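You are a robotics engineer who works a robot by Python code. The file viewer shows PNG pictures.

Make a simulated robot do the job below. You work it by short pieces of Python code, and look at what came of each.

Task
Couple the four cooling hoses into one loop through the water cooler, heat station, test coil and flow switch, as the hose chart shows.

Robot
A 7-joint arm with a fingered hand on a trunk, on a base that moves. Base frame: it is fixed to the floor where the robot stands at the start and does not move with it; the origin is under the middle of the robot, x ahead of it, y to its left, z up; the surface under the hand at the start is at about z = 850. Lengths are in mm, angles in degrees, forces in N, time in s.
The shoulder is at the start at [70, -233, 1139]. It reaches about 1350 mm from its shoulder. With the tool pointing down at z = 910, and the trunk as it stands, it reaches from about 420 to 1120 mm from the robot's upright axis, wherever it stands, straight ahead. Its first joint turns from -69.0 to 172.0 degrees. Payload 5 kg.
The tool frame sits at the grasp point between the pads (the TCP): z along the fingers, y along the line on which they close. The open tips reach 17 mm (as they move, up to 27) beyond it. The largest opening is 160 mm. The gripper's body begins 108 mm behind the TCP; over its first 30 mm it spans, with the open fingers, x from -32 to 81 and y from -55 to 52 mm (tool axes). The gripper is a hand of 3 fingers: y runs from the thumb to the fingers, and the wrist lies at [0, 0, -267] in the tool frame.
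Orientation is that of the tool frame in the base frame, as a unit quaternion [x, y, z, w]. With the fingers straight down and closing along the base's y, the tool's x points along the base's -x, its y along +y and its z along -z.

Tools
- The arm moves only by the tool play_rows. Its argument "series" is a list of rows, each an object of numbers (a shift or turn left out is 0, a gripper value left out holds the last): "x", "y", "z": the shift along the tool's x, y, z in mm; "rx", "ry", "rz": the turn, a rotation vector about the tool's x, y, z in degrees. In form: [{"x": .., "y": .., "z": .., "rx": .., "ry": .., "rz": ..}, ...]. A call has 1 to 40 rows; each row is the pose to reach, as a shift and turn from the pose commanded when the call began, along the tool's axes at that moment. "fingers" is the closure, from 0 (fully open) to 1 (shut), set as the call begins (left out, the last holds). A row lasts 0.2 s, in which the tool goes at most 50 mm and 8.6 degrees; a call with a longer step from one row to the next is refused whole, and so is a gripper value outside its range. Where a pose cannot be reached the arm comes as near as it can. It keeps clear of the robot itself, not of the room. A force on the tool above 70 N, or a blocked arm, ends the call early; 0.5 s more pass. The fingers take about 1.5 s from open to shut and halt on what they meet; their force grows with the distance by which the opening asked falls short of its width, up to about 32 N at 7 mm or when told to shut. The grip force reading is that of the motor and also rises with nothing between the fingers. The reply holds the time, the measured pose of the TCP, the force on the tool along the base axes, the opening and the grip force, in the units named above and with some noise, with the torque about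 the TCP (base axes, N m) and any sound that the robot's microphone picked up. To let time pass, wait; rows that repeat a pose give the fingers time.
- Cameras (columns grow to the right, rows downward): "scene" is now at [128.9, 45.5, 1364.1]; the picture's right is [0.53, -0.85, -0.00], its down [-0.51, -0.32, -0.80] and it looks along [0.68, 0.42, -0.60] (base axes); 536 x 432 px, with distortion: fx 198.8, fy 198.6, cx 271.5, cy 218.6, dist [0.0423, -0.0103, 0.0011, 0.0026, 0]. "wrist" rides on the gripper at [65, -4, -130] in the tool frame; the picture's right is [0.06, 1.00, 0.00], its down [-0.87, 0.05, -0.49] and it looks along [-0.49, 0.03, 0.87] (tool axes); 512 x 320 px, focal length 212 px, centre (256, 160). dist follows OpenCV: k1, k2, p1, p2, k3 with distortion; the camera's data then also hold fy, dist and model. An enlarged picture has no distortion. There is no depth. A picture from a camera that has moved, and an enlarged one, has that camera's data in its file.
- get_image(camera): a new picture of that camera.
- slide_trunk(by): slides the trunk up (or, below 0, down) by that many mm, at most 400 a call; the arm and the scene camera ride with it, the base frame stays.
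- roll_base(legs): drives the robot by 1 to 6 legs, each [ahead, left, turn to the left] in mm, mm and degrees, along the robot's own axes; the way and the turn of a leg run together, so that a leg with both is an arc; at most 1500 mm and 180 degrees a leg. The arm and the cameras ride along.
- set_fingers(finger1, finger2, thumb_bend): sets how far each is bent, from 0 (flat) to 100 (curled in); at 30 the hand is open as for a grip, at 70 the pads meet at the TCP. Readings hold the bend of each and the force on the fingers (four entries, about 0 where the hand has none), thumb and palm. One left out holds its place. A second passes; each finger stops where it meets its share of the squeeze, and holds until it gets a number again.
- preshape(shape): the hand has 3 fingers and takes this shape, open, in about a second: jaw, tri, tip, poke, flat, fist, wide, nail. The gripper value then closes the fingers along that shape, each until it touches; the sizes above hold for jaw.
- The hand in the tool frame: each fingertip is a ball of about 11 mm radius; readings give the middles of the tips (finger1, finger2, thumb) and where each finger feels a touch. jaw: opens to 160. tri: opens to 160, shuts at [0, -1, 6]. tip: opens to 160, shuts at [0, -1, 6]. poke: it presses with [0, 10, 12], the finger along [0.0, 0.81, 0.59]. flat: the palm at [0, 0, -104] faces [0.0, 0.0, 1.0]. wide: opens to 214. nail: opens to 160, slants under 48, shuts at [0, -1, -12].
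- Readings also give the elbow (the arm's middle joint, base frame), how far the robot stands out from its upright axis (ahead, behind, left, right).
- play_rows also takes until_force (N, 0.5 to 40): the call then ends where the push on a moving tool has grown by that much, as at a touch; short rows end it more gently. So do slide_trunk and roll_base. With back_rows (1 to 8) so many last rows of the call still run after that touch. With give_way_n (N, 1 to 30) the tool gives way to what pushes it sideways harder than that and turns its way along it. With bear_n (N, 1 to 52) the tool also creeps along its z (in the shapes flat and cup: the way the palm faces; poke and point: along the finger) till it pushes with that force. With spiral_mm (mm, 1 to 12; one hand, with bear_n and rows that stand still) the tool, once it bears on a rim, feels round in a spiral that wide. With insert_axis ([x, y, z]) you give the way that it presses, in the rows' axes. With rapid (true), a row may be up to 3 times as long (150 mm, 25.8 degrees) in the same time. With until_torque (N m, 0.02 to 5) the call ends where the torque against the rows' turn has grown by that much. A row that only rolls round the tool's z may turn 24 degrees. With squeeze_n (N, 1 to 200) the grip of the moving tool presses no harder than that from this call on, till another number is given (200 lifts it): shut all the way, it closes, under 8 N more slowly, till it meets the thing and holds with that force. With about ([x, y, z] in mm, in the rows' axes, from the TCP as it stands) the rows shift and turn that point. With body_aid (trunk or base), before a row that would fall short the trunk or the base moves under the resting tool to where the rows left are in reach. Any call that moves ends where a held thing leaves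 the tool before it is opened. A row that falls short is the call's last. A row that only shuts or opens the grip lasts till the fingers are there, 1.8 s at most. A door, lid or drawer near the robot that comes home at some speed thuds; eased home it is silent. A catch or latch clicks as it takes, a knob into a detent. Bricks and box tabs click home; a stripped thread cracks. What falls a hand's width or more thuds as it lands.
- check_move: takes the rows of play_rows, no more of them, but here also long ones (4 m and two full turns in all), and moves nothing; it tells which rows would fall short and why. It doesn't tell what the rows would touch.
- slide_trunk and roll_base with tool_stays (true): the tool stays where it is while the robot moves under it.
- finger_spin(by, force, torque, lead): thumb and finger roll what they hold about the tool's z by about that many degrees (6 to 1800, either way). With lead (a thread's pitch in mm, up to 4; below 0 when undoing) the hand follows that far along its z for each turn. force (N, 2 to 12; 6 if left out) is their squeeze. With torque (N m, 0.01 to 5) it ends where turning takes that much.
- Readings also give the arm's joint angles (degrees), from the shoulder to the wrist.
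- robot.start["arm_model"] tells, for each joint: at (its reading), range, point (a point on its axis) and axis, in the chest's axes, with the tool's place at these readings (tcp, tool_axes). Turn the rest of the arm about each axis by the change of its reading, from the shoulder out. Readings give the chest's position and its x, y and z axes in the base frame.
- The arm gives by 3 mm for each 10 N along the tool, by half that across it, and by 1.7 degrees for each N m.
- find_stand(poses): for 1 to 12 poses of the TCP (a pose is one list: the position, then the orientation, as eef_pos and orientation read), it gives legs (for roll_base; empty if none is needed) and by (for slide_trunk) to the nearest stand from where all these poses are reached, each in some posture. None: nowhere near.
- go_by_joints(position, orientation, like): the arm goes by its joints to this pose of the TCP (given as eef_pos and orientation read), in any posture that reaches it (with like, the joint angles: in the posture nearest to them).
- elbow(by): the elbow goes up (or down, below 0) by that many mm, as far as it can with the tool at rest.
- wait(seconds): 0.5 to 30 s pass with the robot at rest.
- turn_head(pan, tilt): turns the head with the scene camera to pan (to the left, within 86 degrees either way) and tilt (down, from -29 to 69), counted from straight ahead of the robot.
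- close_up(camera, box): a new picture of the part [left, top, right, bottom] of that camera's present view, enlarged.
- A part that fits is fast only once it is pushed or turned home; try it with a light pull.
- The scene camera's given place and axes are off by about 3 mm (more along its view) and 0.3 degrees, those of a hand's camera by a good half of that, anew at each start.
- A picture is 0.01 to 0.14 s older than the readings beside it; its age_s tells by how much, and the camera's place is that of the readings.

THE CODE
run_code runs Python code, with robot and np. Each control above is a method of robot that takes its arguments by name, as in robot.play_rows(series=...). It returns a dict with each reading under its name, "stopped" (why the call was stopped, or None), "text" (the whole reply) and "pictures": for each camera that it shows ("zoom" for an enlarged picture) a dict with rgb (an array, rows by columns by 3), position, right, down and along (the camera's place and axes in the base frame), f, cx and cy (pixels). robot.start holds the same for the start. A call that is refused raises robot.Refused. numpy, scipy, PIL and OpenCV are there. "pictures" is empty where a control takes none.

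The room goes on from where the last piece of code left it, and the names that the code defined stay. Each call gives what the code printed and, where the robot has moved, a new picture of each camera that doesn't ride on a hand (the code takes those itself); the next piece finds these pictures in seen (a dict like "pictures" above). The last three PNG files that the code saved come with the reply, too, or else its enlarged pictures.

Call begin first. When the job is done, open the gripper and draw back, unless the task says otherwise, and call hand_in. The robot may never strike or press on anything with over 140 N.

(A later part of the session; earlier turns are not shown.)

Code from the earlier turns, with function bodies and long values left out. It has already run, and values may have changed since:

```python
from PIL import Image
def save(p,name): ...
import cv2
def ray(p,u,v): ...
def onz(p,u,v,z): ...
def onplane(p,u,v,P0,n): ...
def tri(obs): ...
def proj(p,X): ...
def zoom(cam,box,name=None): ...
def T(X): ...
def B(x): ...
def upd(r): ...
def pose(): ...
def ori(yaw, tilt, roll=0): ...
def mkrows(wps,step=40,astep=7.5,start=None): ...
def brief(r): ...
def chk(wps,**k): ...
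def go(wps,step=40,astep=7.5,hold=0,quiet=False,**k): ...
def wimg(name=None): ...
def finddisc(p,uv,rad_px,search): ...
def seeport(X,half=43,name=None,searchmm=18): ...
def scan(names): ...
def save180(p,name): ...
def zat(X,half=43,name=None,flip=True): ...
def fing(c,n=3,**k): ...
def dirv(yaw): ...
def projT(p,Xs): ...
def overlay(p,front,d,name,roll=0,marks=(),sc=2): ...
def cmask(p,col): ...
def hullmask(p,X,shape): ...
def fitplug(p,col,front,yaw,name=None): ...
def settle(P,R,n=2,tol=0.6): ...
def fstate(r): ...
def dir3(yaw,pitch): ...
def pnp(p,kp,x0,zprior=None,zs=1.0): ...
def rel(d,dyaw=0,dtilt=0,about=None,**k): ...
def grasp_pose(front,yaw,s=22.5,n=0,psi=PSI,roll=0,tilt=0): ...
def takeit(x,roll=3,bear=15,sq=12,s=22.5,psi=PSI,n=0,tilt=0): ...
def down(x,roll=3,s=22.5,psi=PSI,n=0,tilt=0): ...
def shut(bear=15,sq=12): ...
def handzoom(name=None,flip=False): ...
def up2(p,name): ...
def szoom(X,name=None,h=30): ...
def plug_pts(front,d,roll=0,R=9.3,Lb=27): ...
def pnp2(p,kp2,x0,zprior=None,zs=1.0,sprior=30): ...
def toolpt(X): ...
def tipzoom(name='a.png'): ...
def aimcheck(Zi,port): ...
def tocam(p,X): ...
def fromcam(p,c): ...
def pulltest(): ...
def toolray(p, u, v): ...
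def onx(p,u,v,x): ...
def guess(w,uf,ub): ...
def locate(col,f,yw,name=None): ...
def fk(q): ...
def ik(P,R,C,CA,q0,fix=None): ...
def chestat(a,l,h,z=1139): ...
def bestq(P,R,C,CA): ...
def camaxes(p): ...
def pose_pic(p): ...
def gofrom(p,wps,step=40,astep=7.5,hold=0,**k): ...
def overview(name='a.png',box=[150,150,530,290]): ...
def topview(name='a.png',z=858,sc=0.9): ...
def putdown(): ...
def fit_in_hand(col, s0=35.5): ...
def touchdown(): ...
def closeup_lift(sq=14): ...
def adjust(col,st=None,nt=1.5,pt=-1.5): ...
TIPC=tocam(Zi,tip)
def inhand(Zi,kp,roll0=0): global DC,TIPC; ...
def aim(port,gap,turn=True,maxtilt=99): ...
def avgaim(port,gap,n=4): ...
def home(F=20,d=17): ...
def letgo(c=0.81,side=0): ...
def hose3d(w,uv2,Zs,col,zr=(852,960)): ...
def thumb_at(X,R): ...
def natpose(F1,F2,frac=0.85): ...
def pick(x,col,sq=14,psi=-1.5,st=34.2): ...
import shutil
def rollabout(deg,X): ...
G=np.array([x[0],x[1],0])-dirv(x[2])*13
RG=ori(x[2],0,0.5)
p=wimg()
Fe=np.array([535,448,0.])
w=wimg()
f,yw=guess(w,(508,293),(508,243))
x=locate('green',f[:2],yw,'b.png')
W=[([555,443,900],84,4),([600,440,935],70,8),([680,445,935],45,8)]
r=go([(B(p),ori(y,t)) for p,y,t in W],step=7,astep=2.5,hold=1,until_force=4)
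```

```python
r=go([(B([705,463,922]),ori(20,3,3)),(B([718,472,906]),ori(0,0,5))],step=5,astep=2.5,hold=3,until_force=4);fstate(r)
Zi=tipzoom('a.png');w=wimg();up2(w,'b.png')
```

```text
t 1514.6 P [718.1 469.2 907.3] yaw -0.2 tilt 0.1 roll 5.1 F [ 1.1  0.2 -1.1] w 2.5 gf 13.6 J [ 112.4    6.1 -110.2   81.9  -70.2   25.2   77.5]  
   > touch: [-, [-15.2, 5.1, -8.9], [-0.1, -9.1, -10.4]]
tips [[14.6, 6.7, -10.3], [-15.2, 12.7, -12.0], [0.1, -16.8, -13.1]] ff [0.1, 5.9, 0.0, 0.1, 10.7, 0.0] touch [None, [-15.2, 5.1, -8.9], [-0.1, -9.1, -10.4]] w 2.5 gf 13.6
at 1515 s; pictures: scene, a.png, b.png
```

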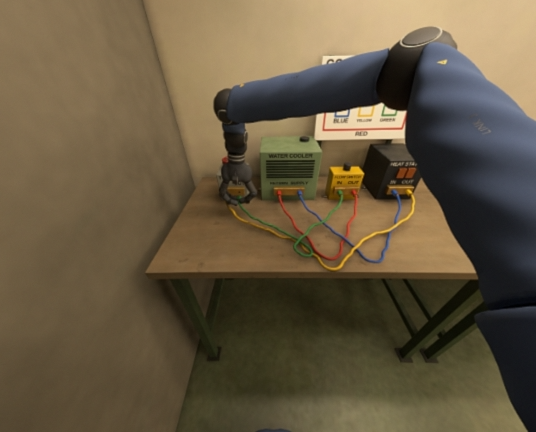

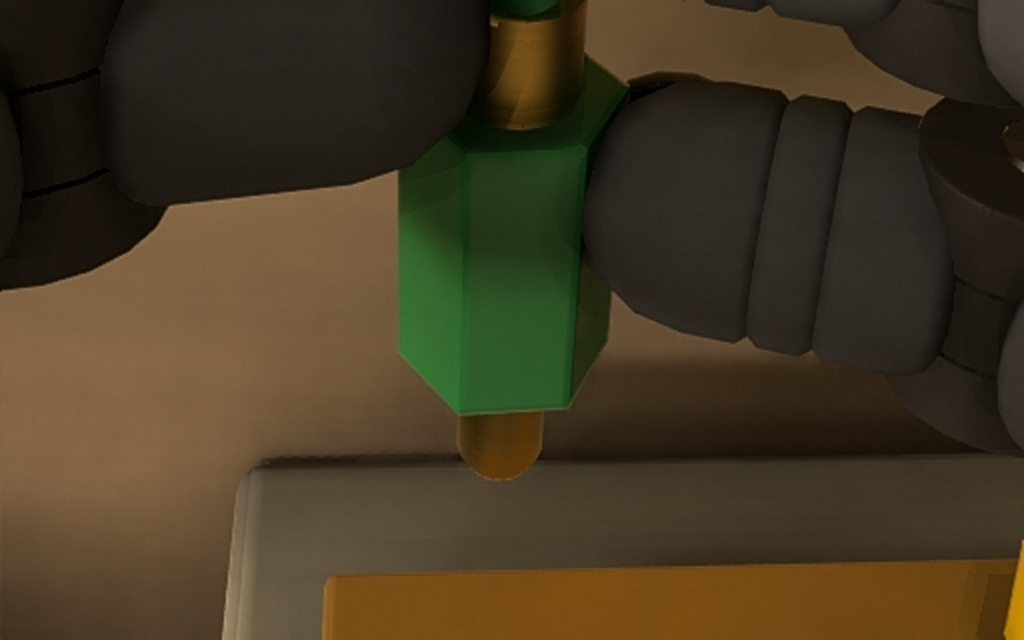

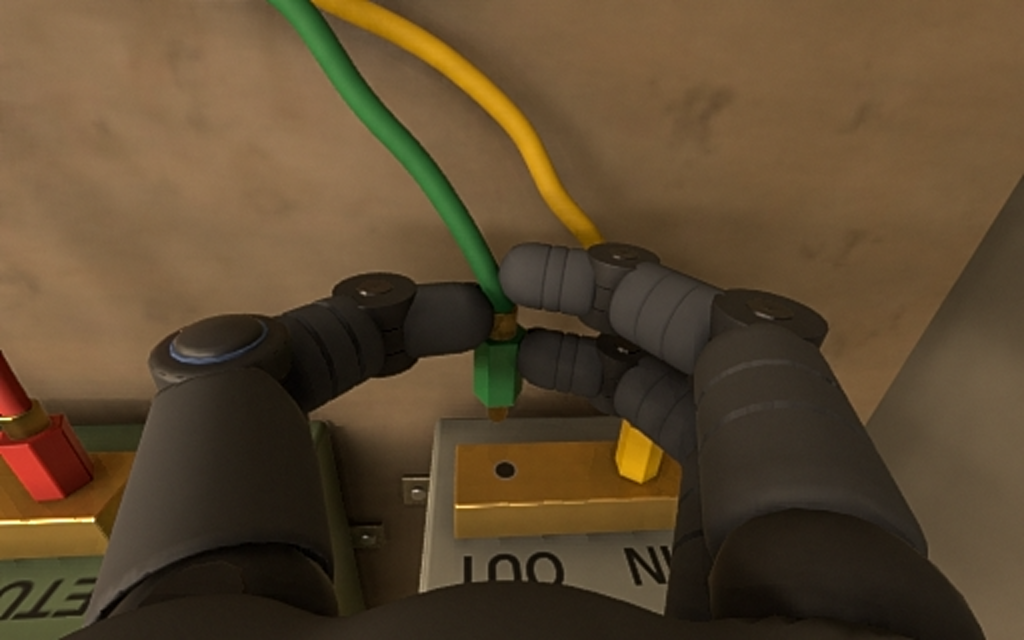

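```python
kp={('b',2):(466,152),('b',1):(585,146),('b',0):(629,86),('f',2):(459,413),('f',1):(569,407),('f',0):(608,339),('f',3):(399,351),('t',4):(499,481)}
xi,tip=inhand(Zi,kp,0)
shutil.copy('a.png','c.png')
r=aim('coil_out',9)
r=avgaim('coil_out',3)
Zi=tipzoom('a.png');w=wimg();up2(w,'b.png')
```

```text
[754.2 467.5 911.7   0.8  -2.7  -2.9] 0.39 tip [768.2 467.7 911.1] grip dz 5.7
[752.6 467.3 913.6   1.   -3.7  -2.9] 0.86 tip [766.5 467.6 912.8] grip dz 8.1
hole [800.2 472.8 909.4] tip [767.6 467.7 911.7] yaw 0.9 pitch -3.0 move [23.6  5.1 -2.3]
t 1516.5 P [741.7 478.6 901.1] yaw -1.3 tilt 3.0 roll 5.2 F [-0.5 -0.1  0.2] w 2.5 gf 13.8 J [ 112.3    4.7 -111.5   79.6  -68.6   23.3   78.1]  
   > touch: [-, [-13.7, 4.3, -8.8], [-1.8, -9.3, -10.3]]
[800.2 470.9 910.5] [791.5 471.9 909.5]
[800.2 471.1 908.6] [790.2 472.1 908.5]
[800.2 471.9 910. ] [790.4 473.  909.3]
[800.2 472.8 909. ] [791.1 474.1 908.5]
mean hole [800.2 471.7 909.6] move [ 6.4 -1.1  0.5]
t 1521.4 P [748.  476.9 900.9] yaw -1.3 tilt 3.0 roll 5.2 F [ 0.3 -0.  -0.5] w 2.5 gf 14.6 J [ 112.2    4.5 -111.6   78.7  -68.9   23.6   77.3]  
   > touch: [-, [-15.9, 4.4, -8.7], [-0.9, -9.2, -10.0]]
at 1521 s; pictures: scene, c.png, a.png, b.png
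```

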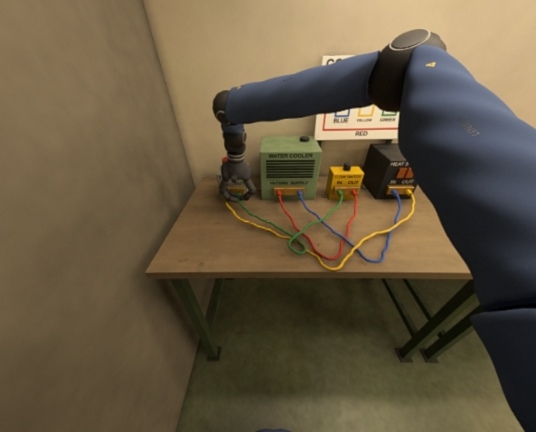

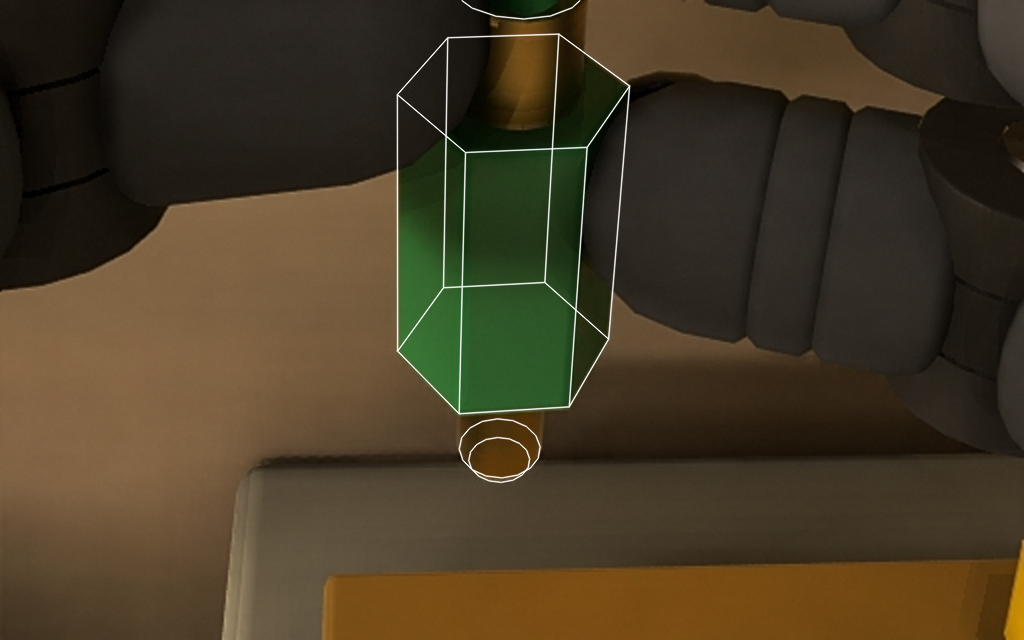

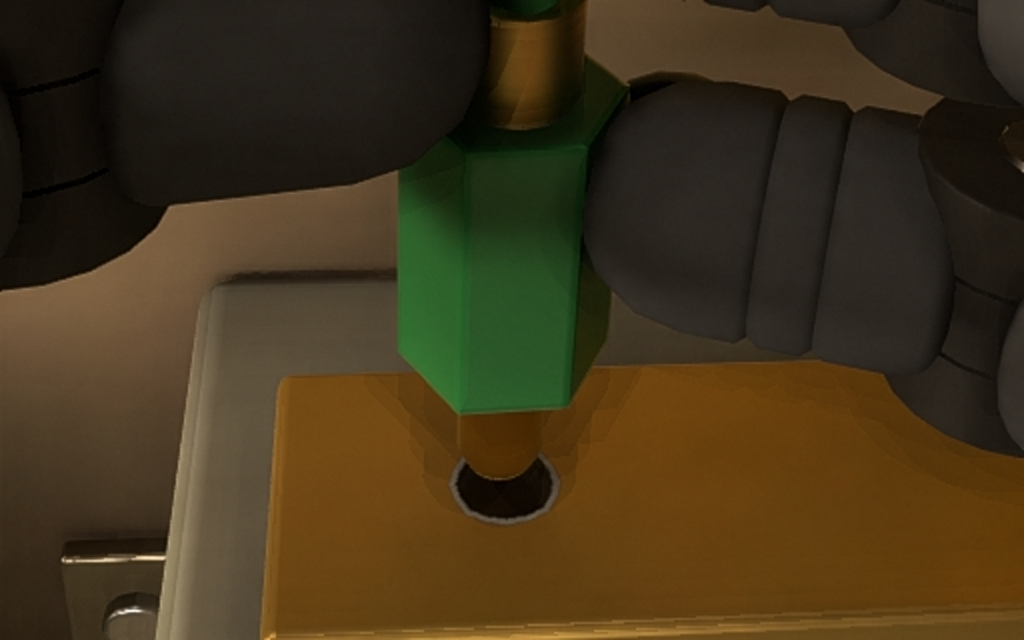

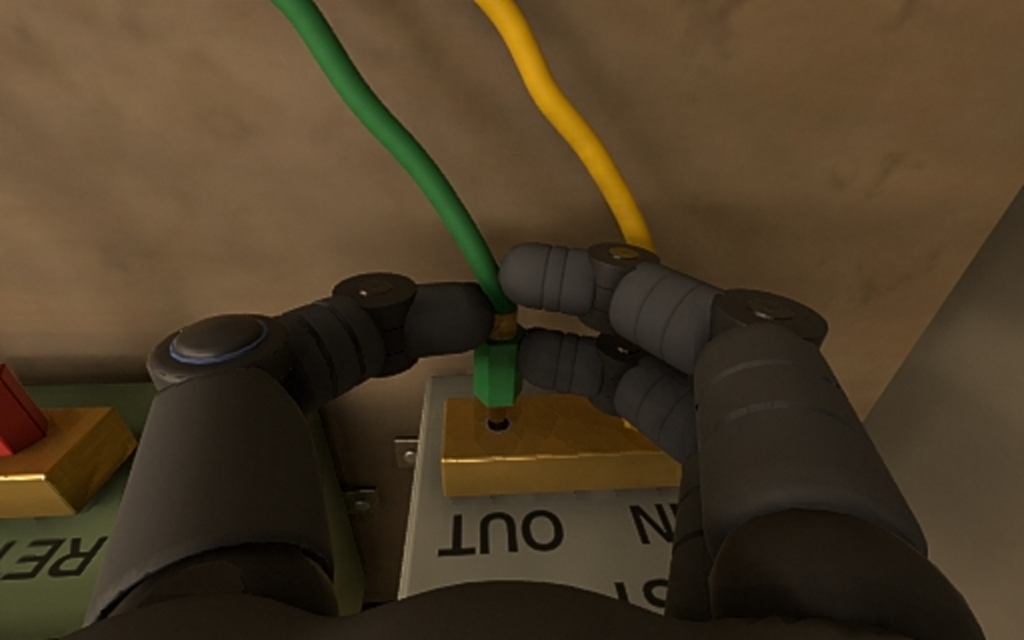

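```python
r=rel([0,0.4,0.6],step=1,hold=2,quiet=True)
r=rel([12,0,0],step=0.8,until_force=3,hold=2);fstate(r)
Zi=tipzoom('a.png');print(fromcam(Zi,TIPC))
```

```text
t 1524.6 P [753.8 476.2 902.7] yaw -1.4 tilt 3.0 roll 5.1 F [-2.4 -1.3  0.2] w 2.5 gf 14.6 J [ 112.     4.2 -111.8   77.5  -69.    23.8   76.5] STOP stopped in row 10: the force on the tool changed by as much as was asked; the commanded pose now lies on the row's line, as far along as the tool got
   > touch: [-, [-14.7, 5.1, -8.9], [-0.5, -9.1, -10.6]]
tips [[14.6, 6.7, -10.3], [-15.2, 12.7, -12.0], [0.1, -16.8, -13.1]] ff [0.0, 6.2, 0.0, 0.0, 11.4, 0.0] touch [None, [-14.7, 5.1, -8.9], [-0.5, -9.1, -10.6]] w 2.5 gf 14.6
[803.3 472.4 910.1]
at 1525 s; pictures: scene, a.png
```

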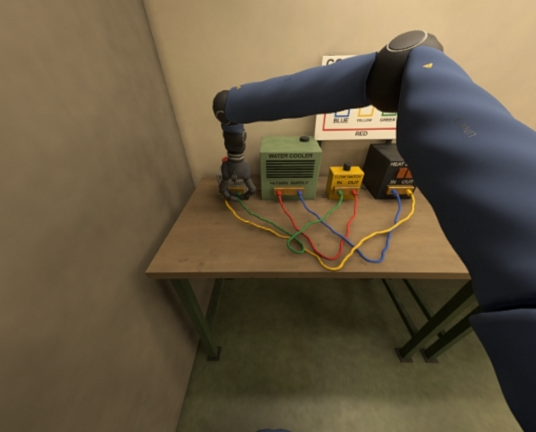

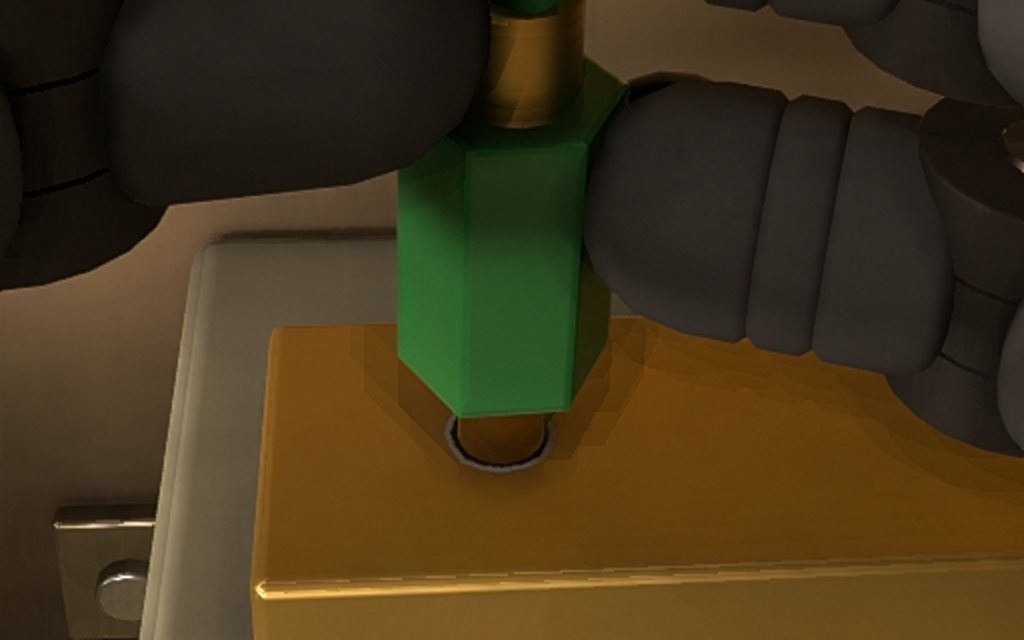

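```python
r=home(d=20)
```

```text
t 1529.7 P [765.  476.6 902.5] yaw -1.4 tilt 3.1 roll 5.2 F [-4.9 -0.7  0.1] w 2.5 gf 13.7 J [ 111.7    3.6 -112.1   75.5  -69.2   24.2   75.2] STOP stopped in row 23: the force on the tool changed by as much as was asked; the commanded pose now lies on the row's line, as far along as the tool got
   > touch: [-, [-15.0, 5.2, -9.0], [-2.7, -8.9, -10.1]]
   > heard: snap
tips [[14.6, 6.7, -10.3], [-15.2, 12.7, -12.0], [0.1, -16.8, -13.1]] ff [0.0, 6.6, 0.1, 0.0, 12.6, 0.1] touch [None, [-15.0, 5.2, -9.0], [-2.7, -8.9, -10.1]] w 2.5 gf 13.7
[814.6 471.2 910.7]
at 1530 s; pictures: scene, a.png
```

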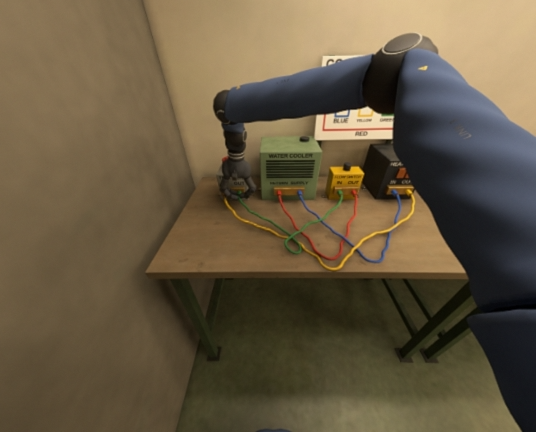

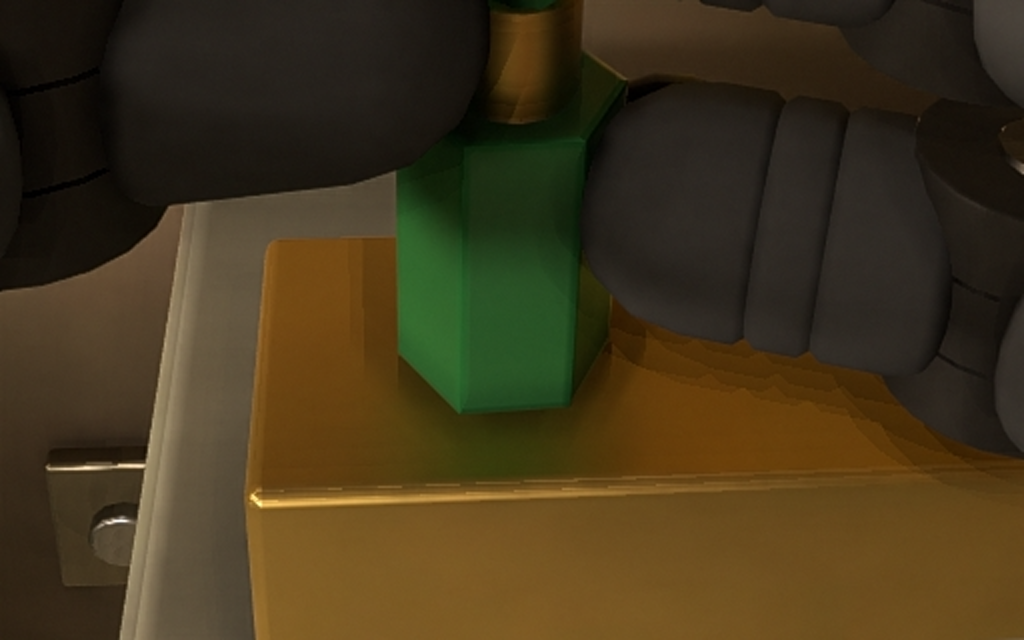

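```python
r=letgo(0.875,side=-1)
r=go([(B([660,400,1040]),ori(0,0)),(B([560,0,1080]),ori(0,0))],step=30,astep=5,hold=2)
topview('b.png');szoom(np.array([570,240,860]),'a.png',60)
```

```text
f0 [ 2.7 -0.5  0.9] [764.5 476.6 902.9]
f1 [ 6.6 -0.6  1.1] [764.8 477.9 902.4]
t 1535.8 P [762.8 477.1 901.5] yaw -1.4 tilt 3.0 roll 5.1 F [ 0.1  0.5 -0.2] w 20.2 gf 0.0 J [ 111.7    3.7 -111.9   75.7  -69.4   24.2   75.3]  
t 1537.7 P [760.1 476.3 928.3] yaw -1.4 tilt 2.9 roll 5.2 F [-0.2 -0.2 -0.6] w 20.2 gf 0.1 J [ 113.2    3.9 -111.    75.7  -70.8   25.4   75. ]  
t 1539.3 P [746.7 476.9 975.7] yaw -1.4 tilt 3.0 roll 5.1 F [-0.8  0.2 -0.6] w 20.2 gf 0.1 J [ 118.3    3.7 -113.1   77.8  -69.2   30.1   77.2]  
t 1543.7 P [ 562.9    0.8 1081. ] yaw 0.4 tilt 0.1 roll -0.1 F [0.  0.6 0.4] w 20.1 gf 0.0 J [ 146.1   44.  -131.1  112.3  -78.6   34.9   57.2]
at 1544 s; pictures: scene, c.png, b.png, a.png
```

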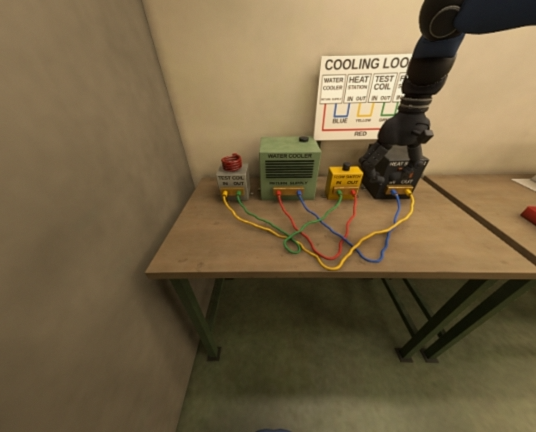

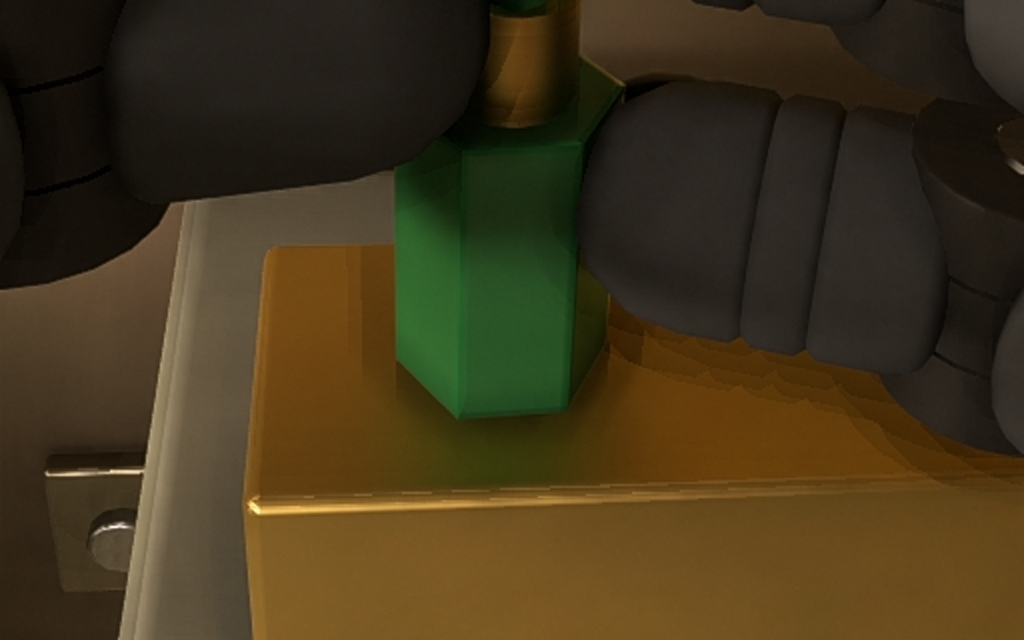

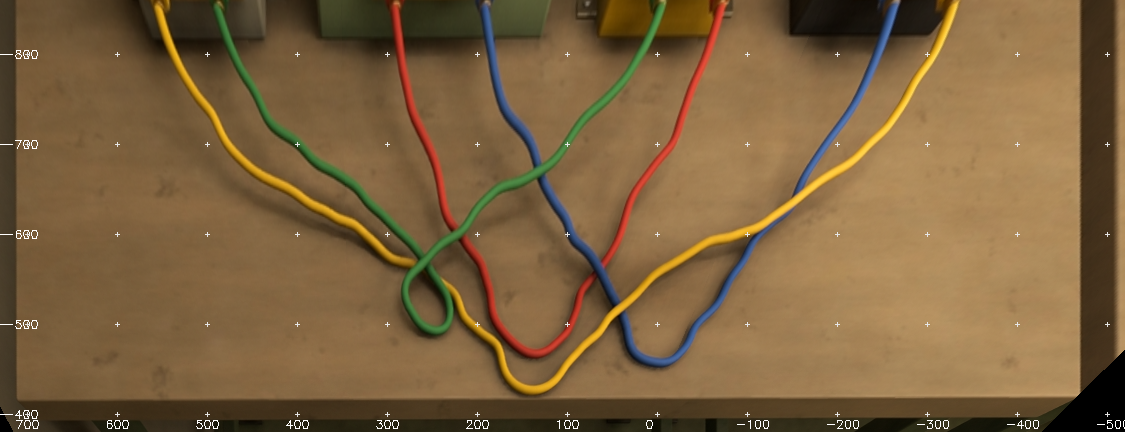

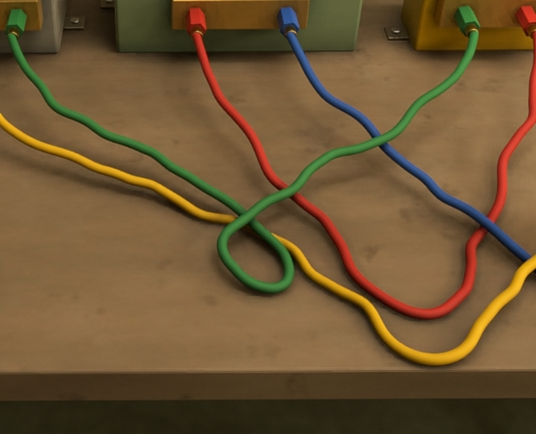

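```python
r=fing(0.3,3,squeeze_n=5)
tiles=[]
for l in [-228,2,251,501]:
    r=go([(B([690,l,1010]),ori(0,0))],step=35,astep=5,hold=2,quiet=True)
    Zp=zat(np.array([792,l,912.]),60,None,False)
    tiles.append(cv2.resize(Zp['rgb'],(512,320)))
Image.fromarray(np.vstack([np.hstack(tiles[:2]),np.hstack(tiles[2:])])).save('a.png')
r=go([(B([600,300,1080]),ori(0,0)),(B([470,-200,1100]),ori(0,0))],step=35,astep=5,hold=2)
zoom('scene',[305,45,440,150],'b.png')
zoom('scene',[205,130,435,285],'c.png')
```

```text
t 1558.9 P [ 484.1 -138.6 1092.8] yaw -0.0 tilt -0.1 roll 0.1 F [ 0.   0.3 -0.4] w 111.1 gf 0.0 J [ 162.    54.4 -146.2  116.1  -83.9   34.8   44.2]  
   > out of reach, approached as far as the arm can: row 21 (row 21: joint 3, 5 at its end (1 is at the shoulder); short by 27.0 mm and 0.0 degrees)
at 1559 s; pictures: scene, a.png, b.png, c.png
```

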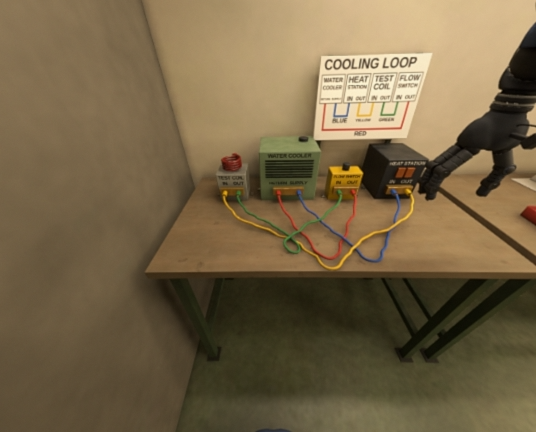

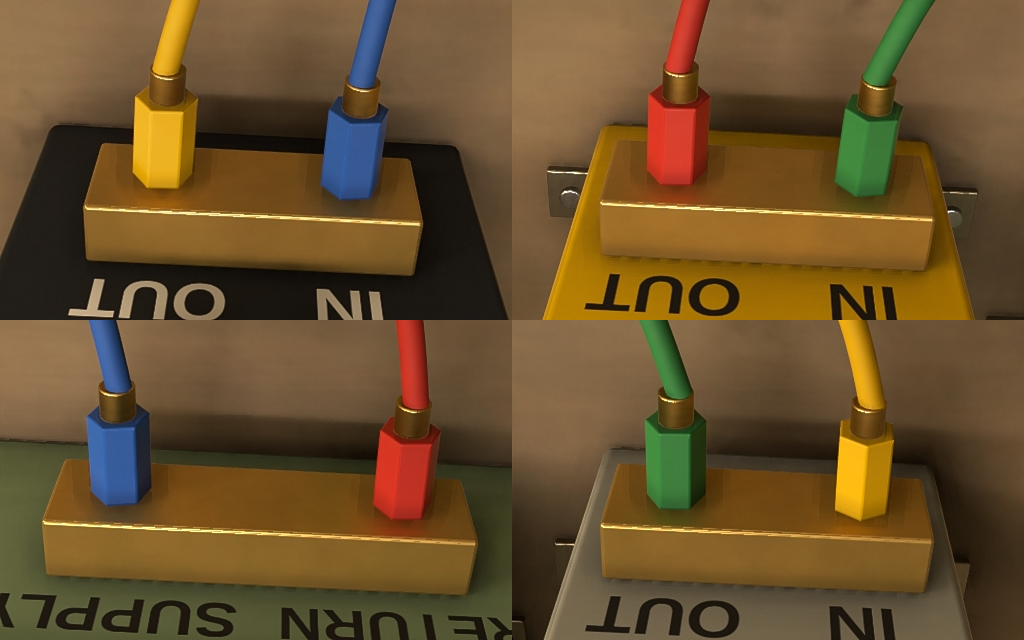

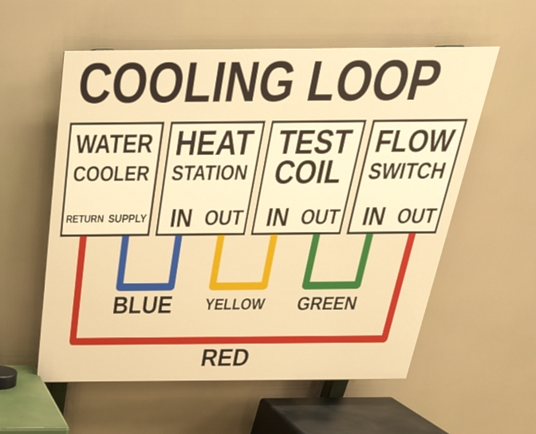

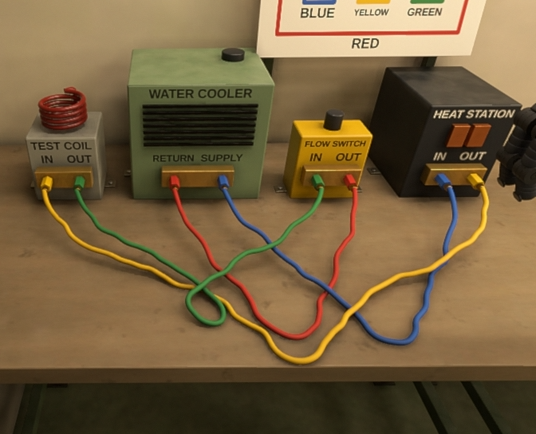

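```python
r=go([(B([480,-60,1130]),ori(0,0))],step=25,hold=1)
r=fing(0.0,6)
r=upd(robot.wait(seconds=5));brief(r)
zoom('scene',[205,130,435,285],'c.png')
```

```text
t 1560.4 P [ 479.4  -61.  1130.7] yaw -0.0 tilt 0.0 roll 0.0 F [-0.3 -0.1 -0.4] w 111.1 gf 0.1 J [ 161.1   48.9 -140.   118.4  -81.7   40.    52.8]  
t 1567.4 P [ 479.3  -61.1 1130.7] yaw -0.0 tilt 0.0 roll 0.0 F [ 0.7 -0.3 -0.1] w 159.7 gf 0.0 J [ 161.1   48.9 -140.1  118.4  -81.7   40.    52.8]
at 1567 s; pictures: scene, c.png
```

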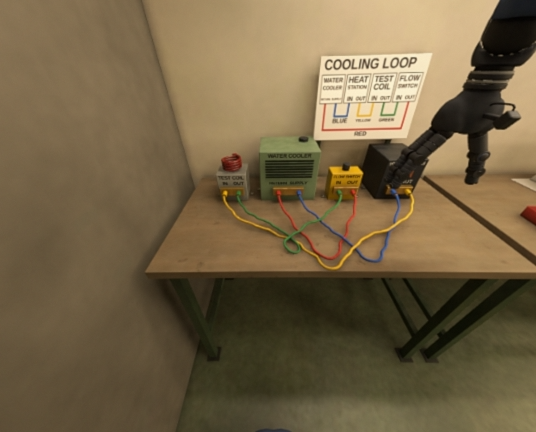

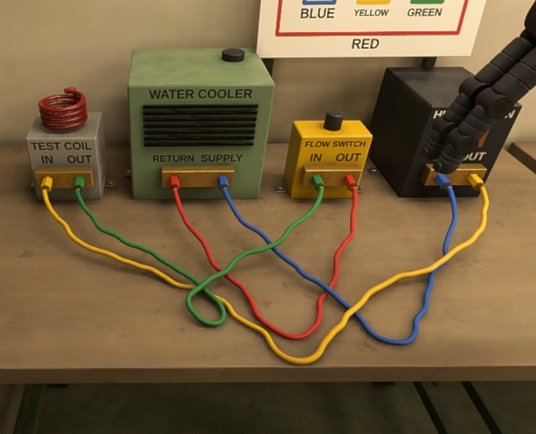

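Request:
hand_in()

```text
Handed in.
```

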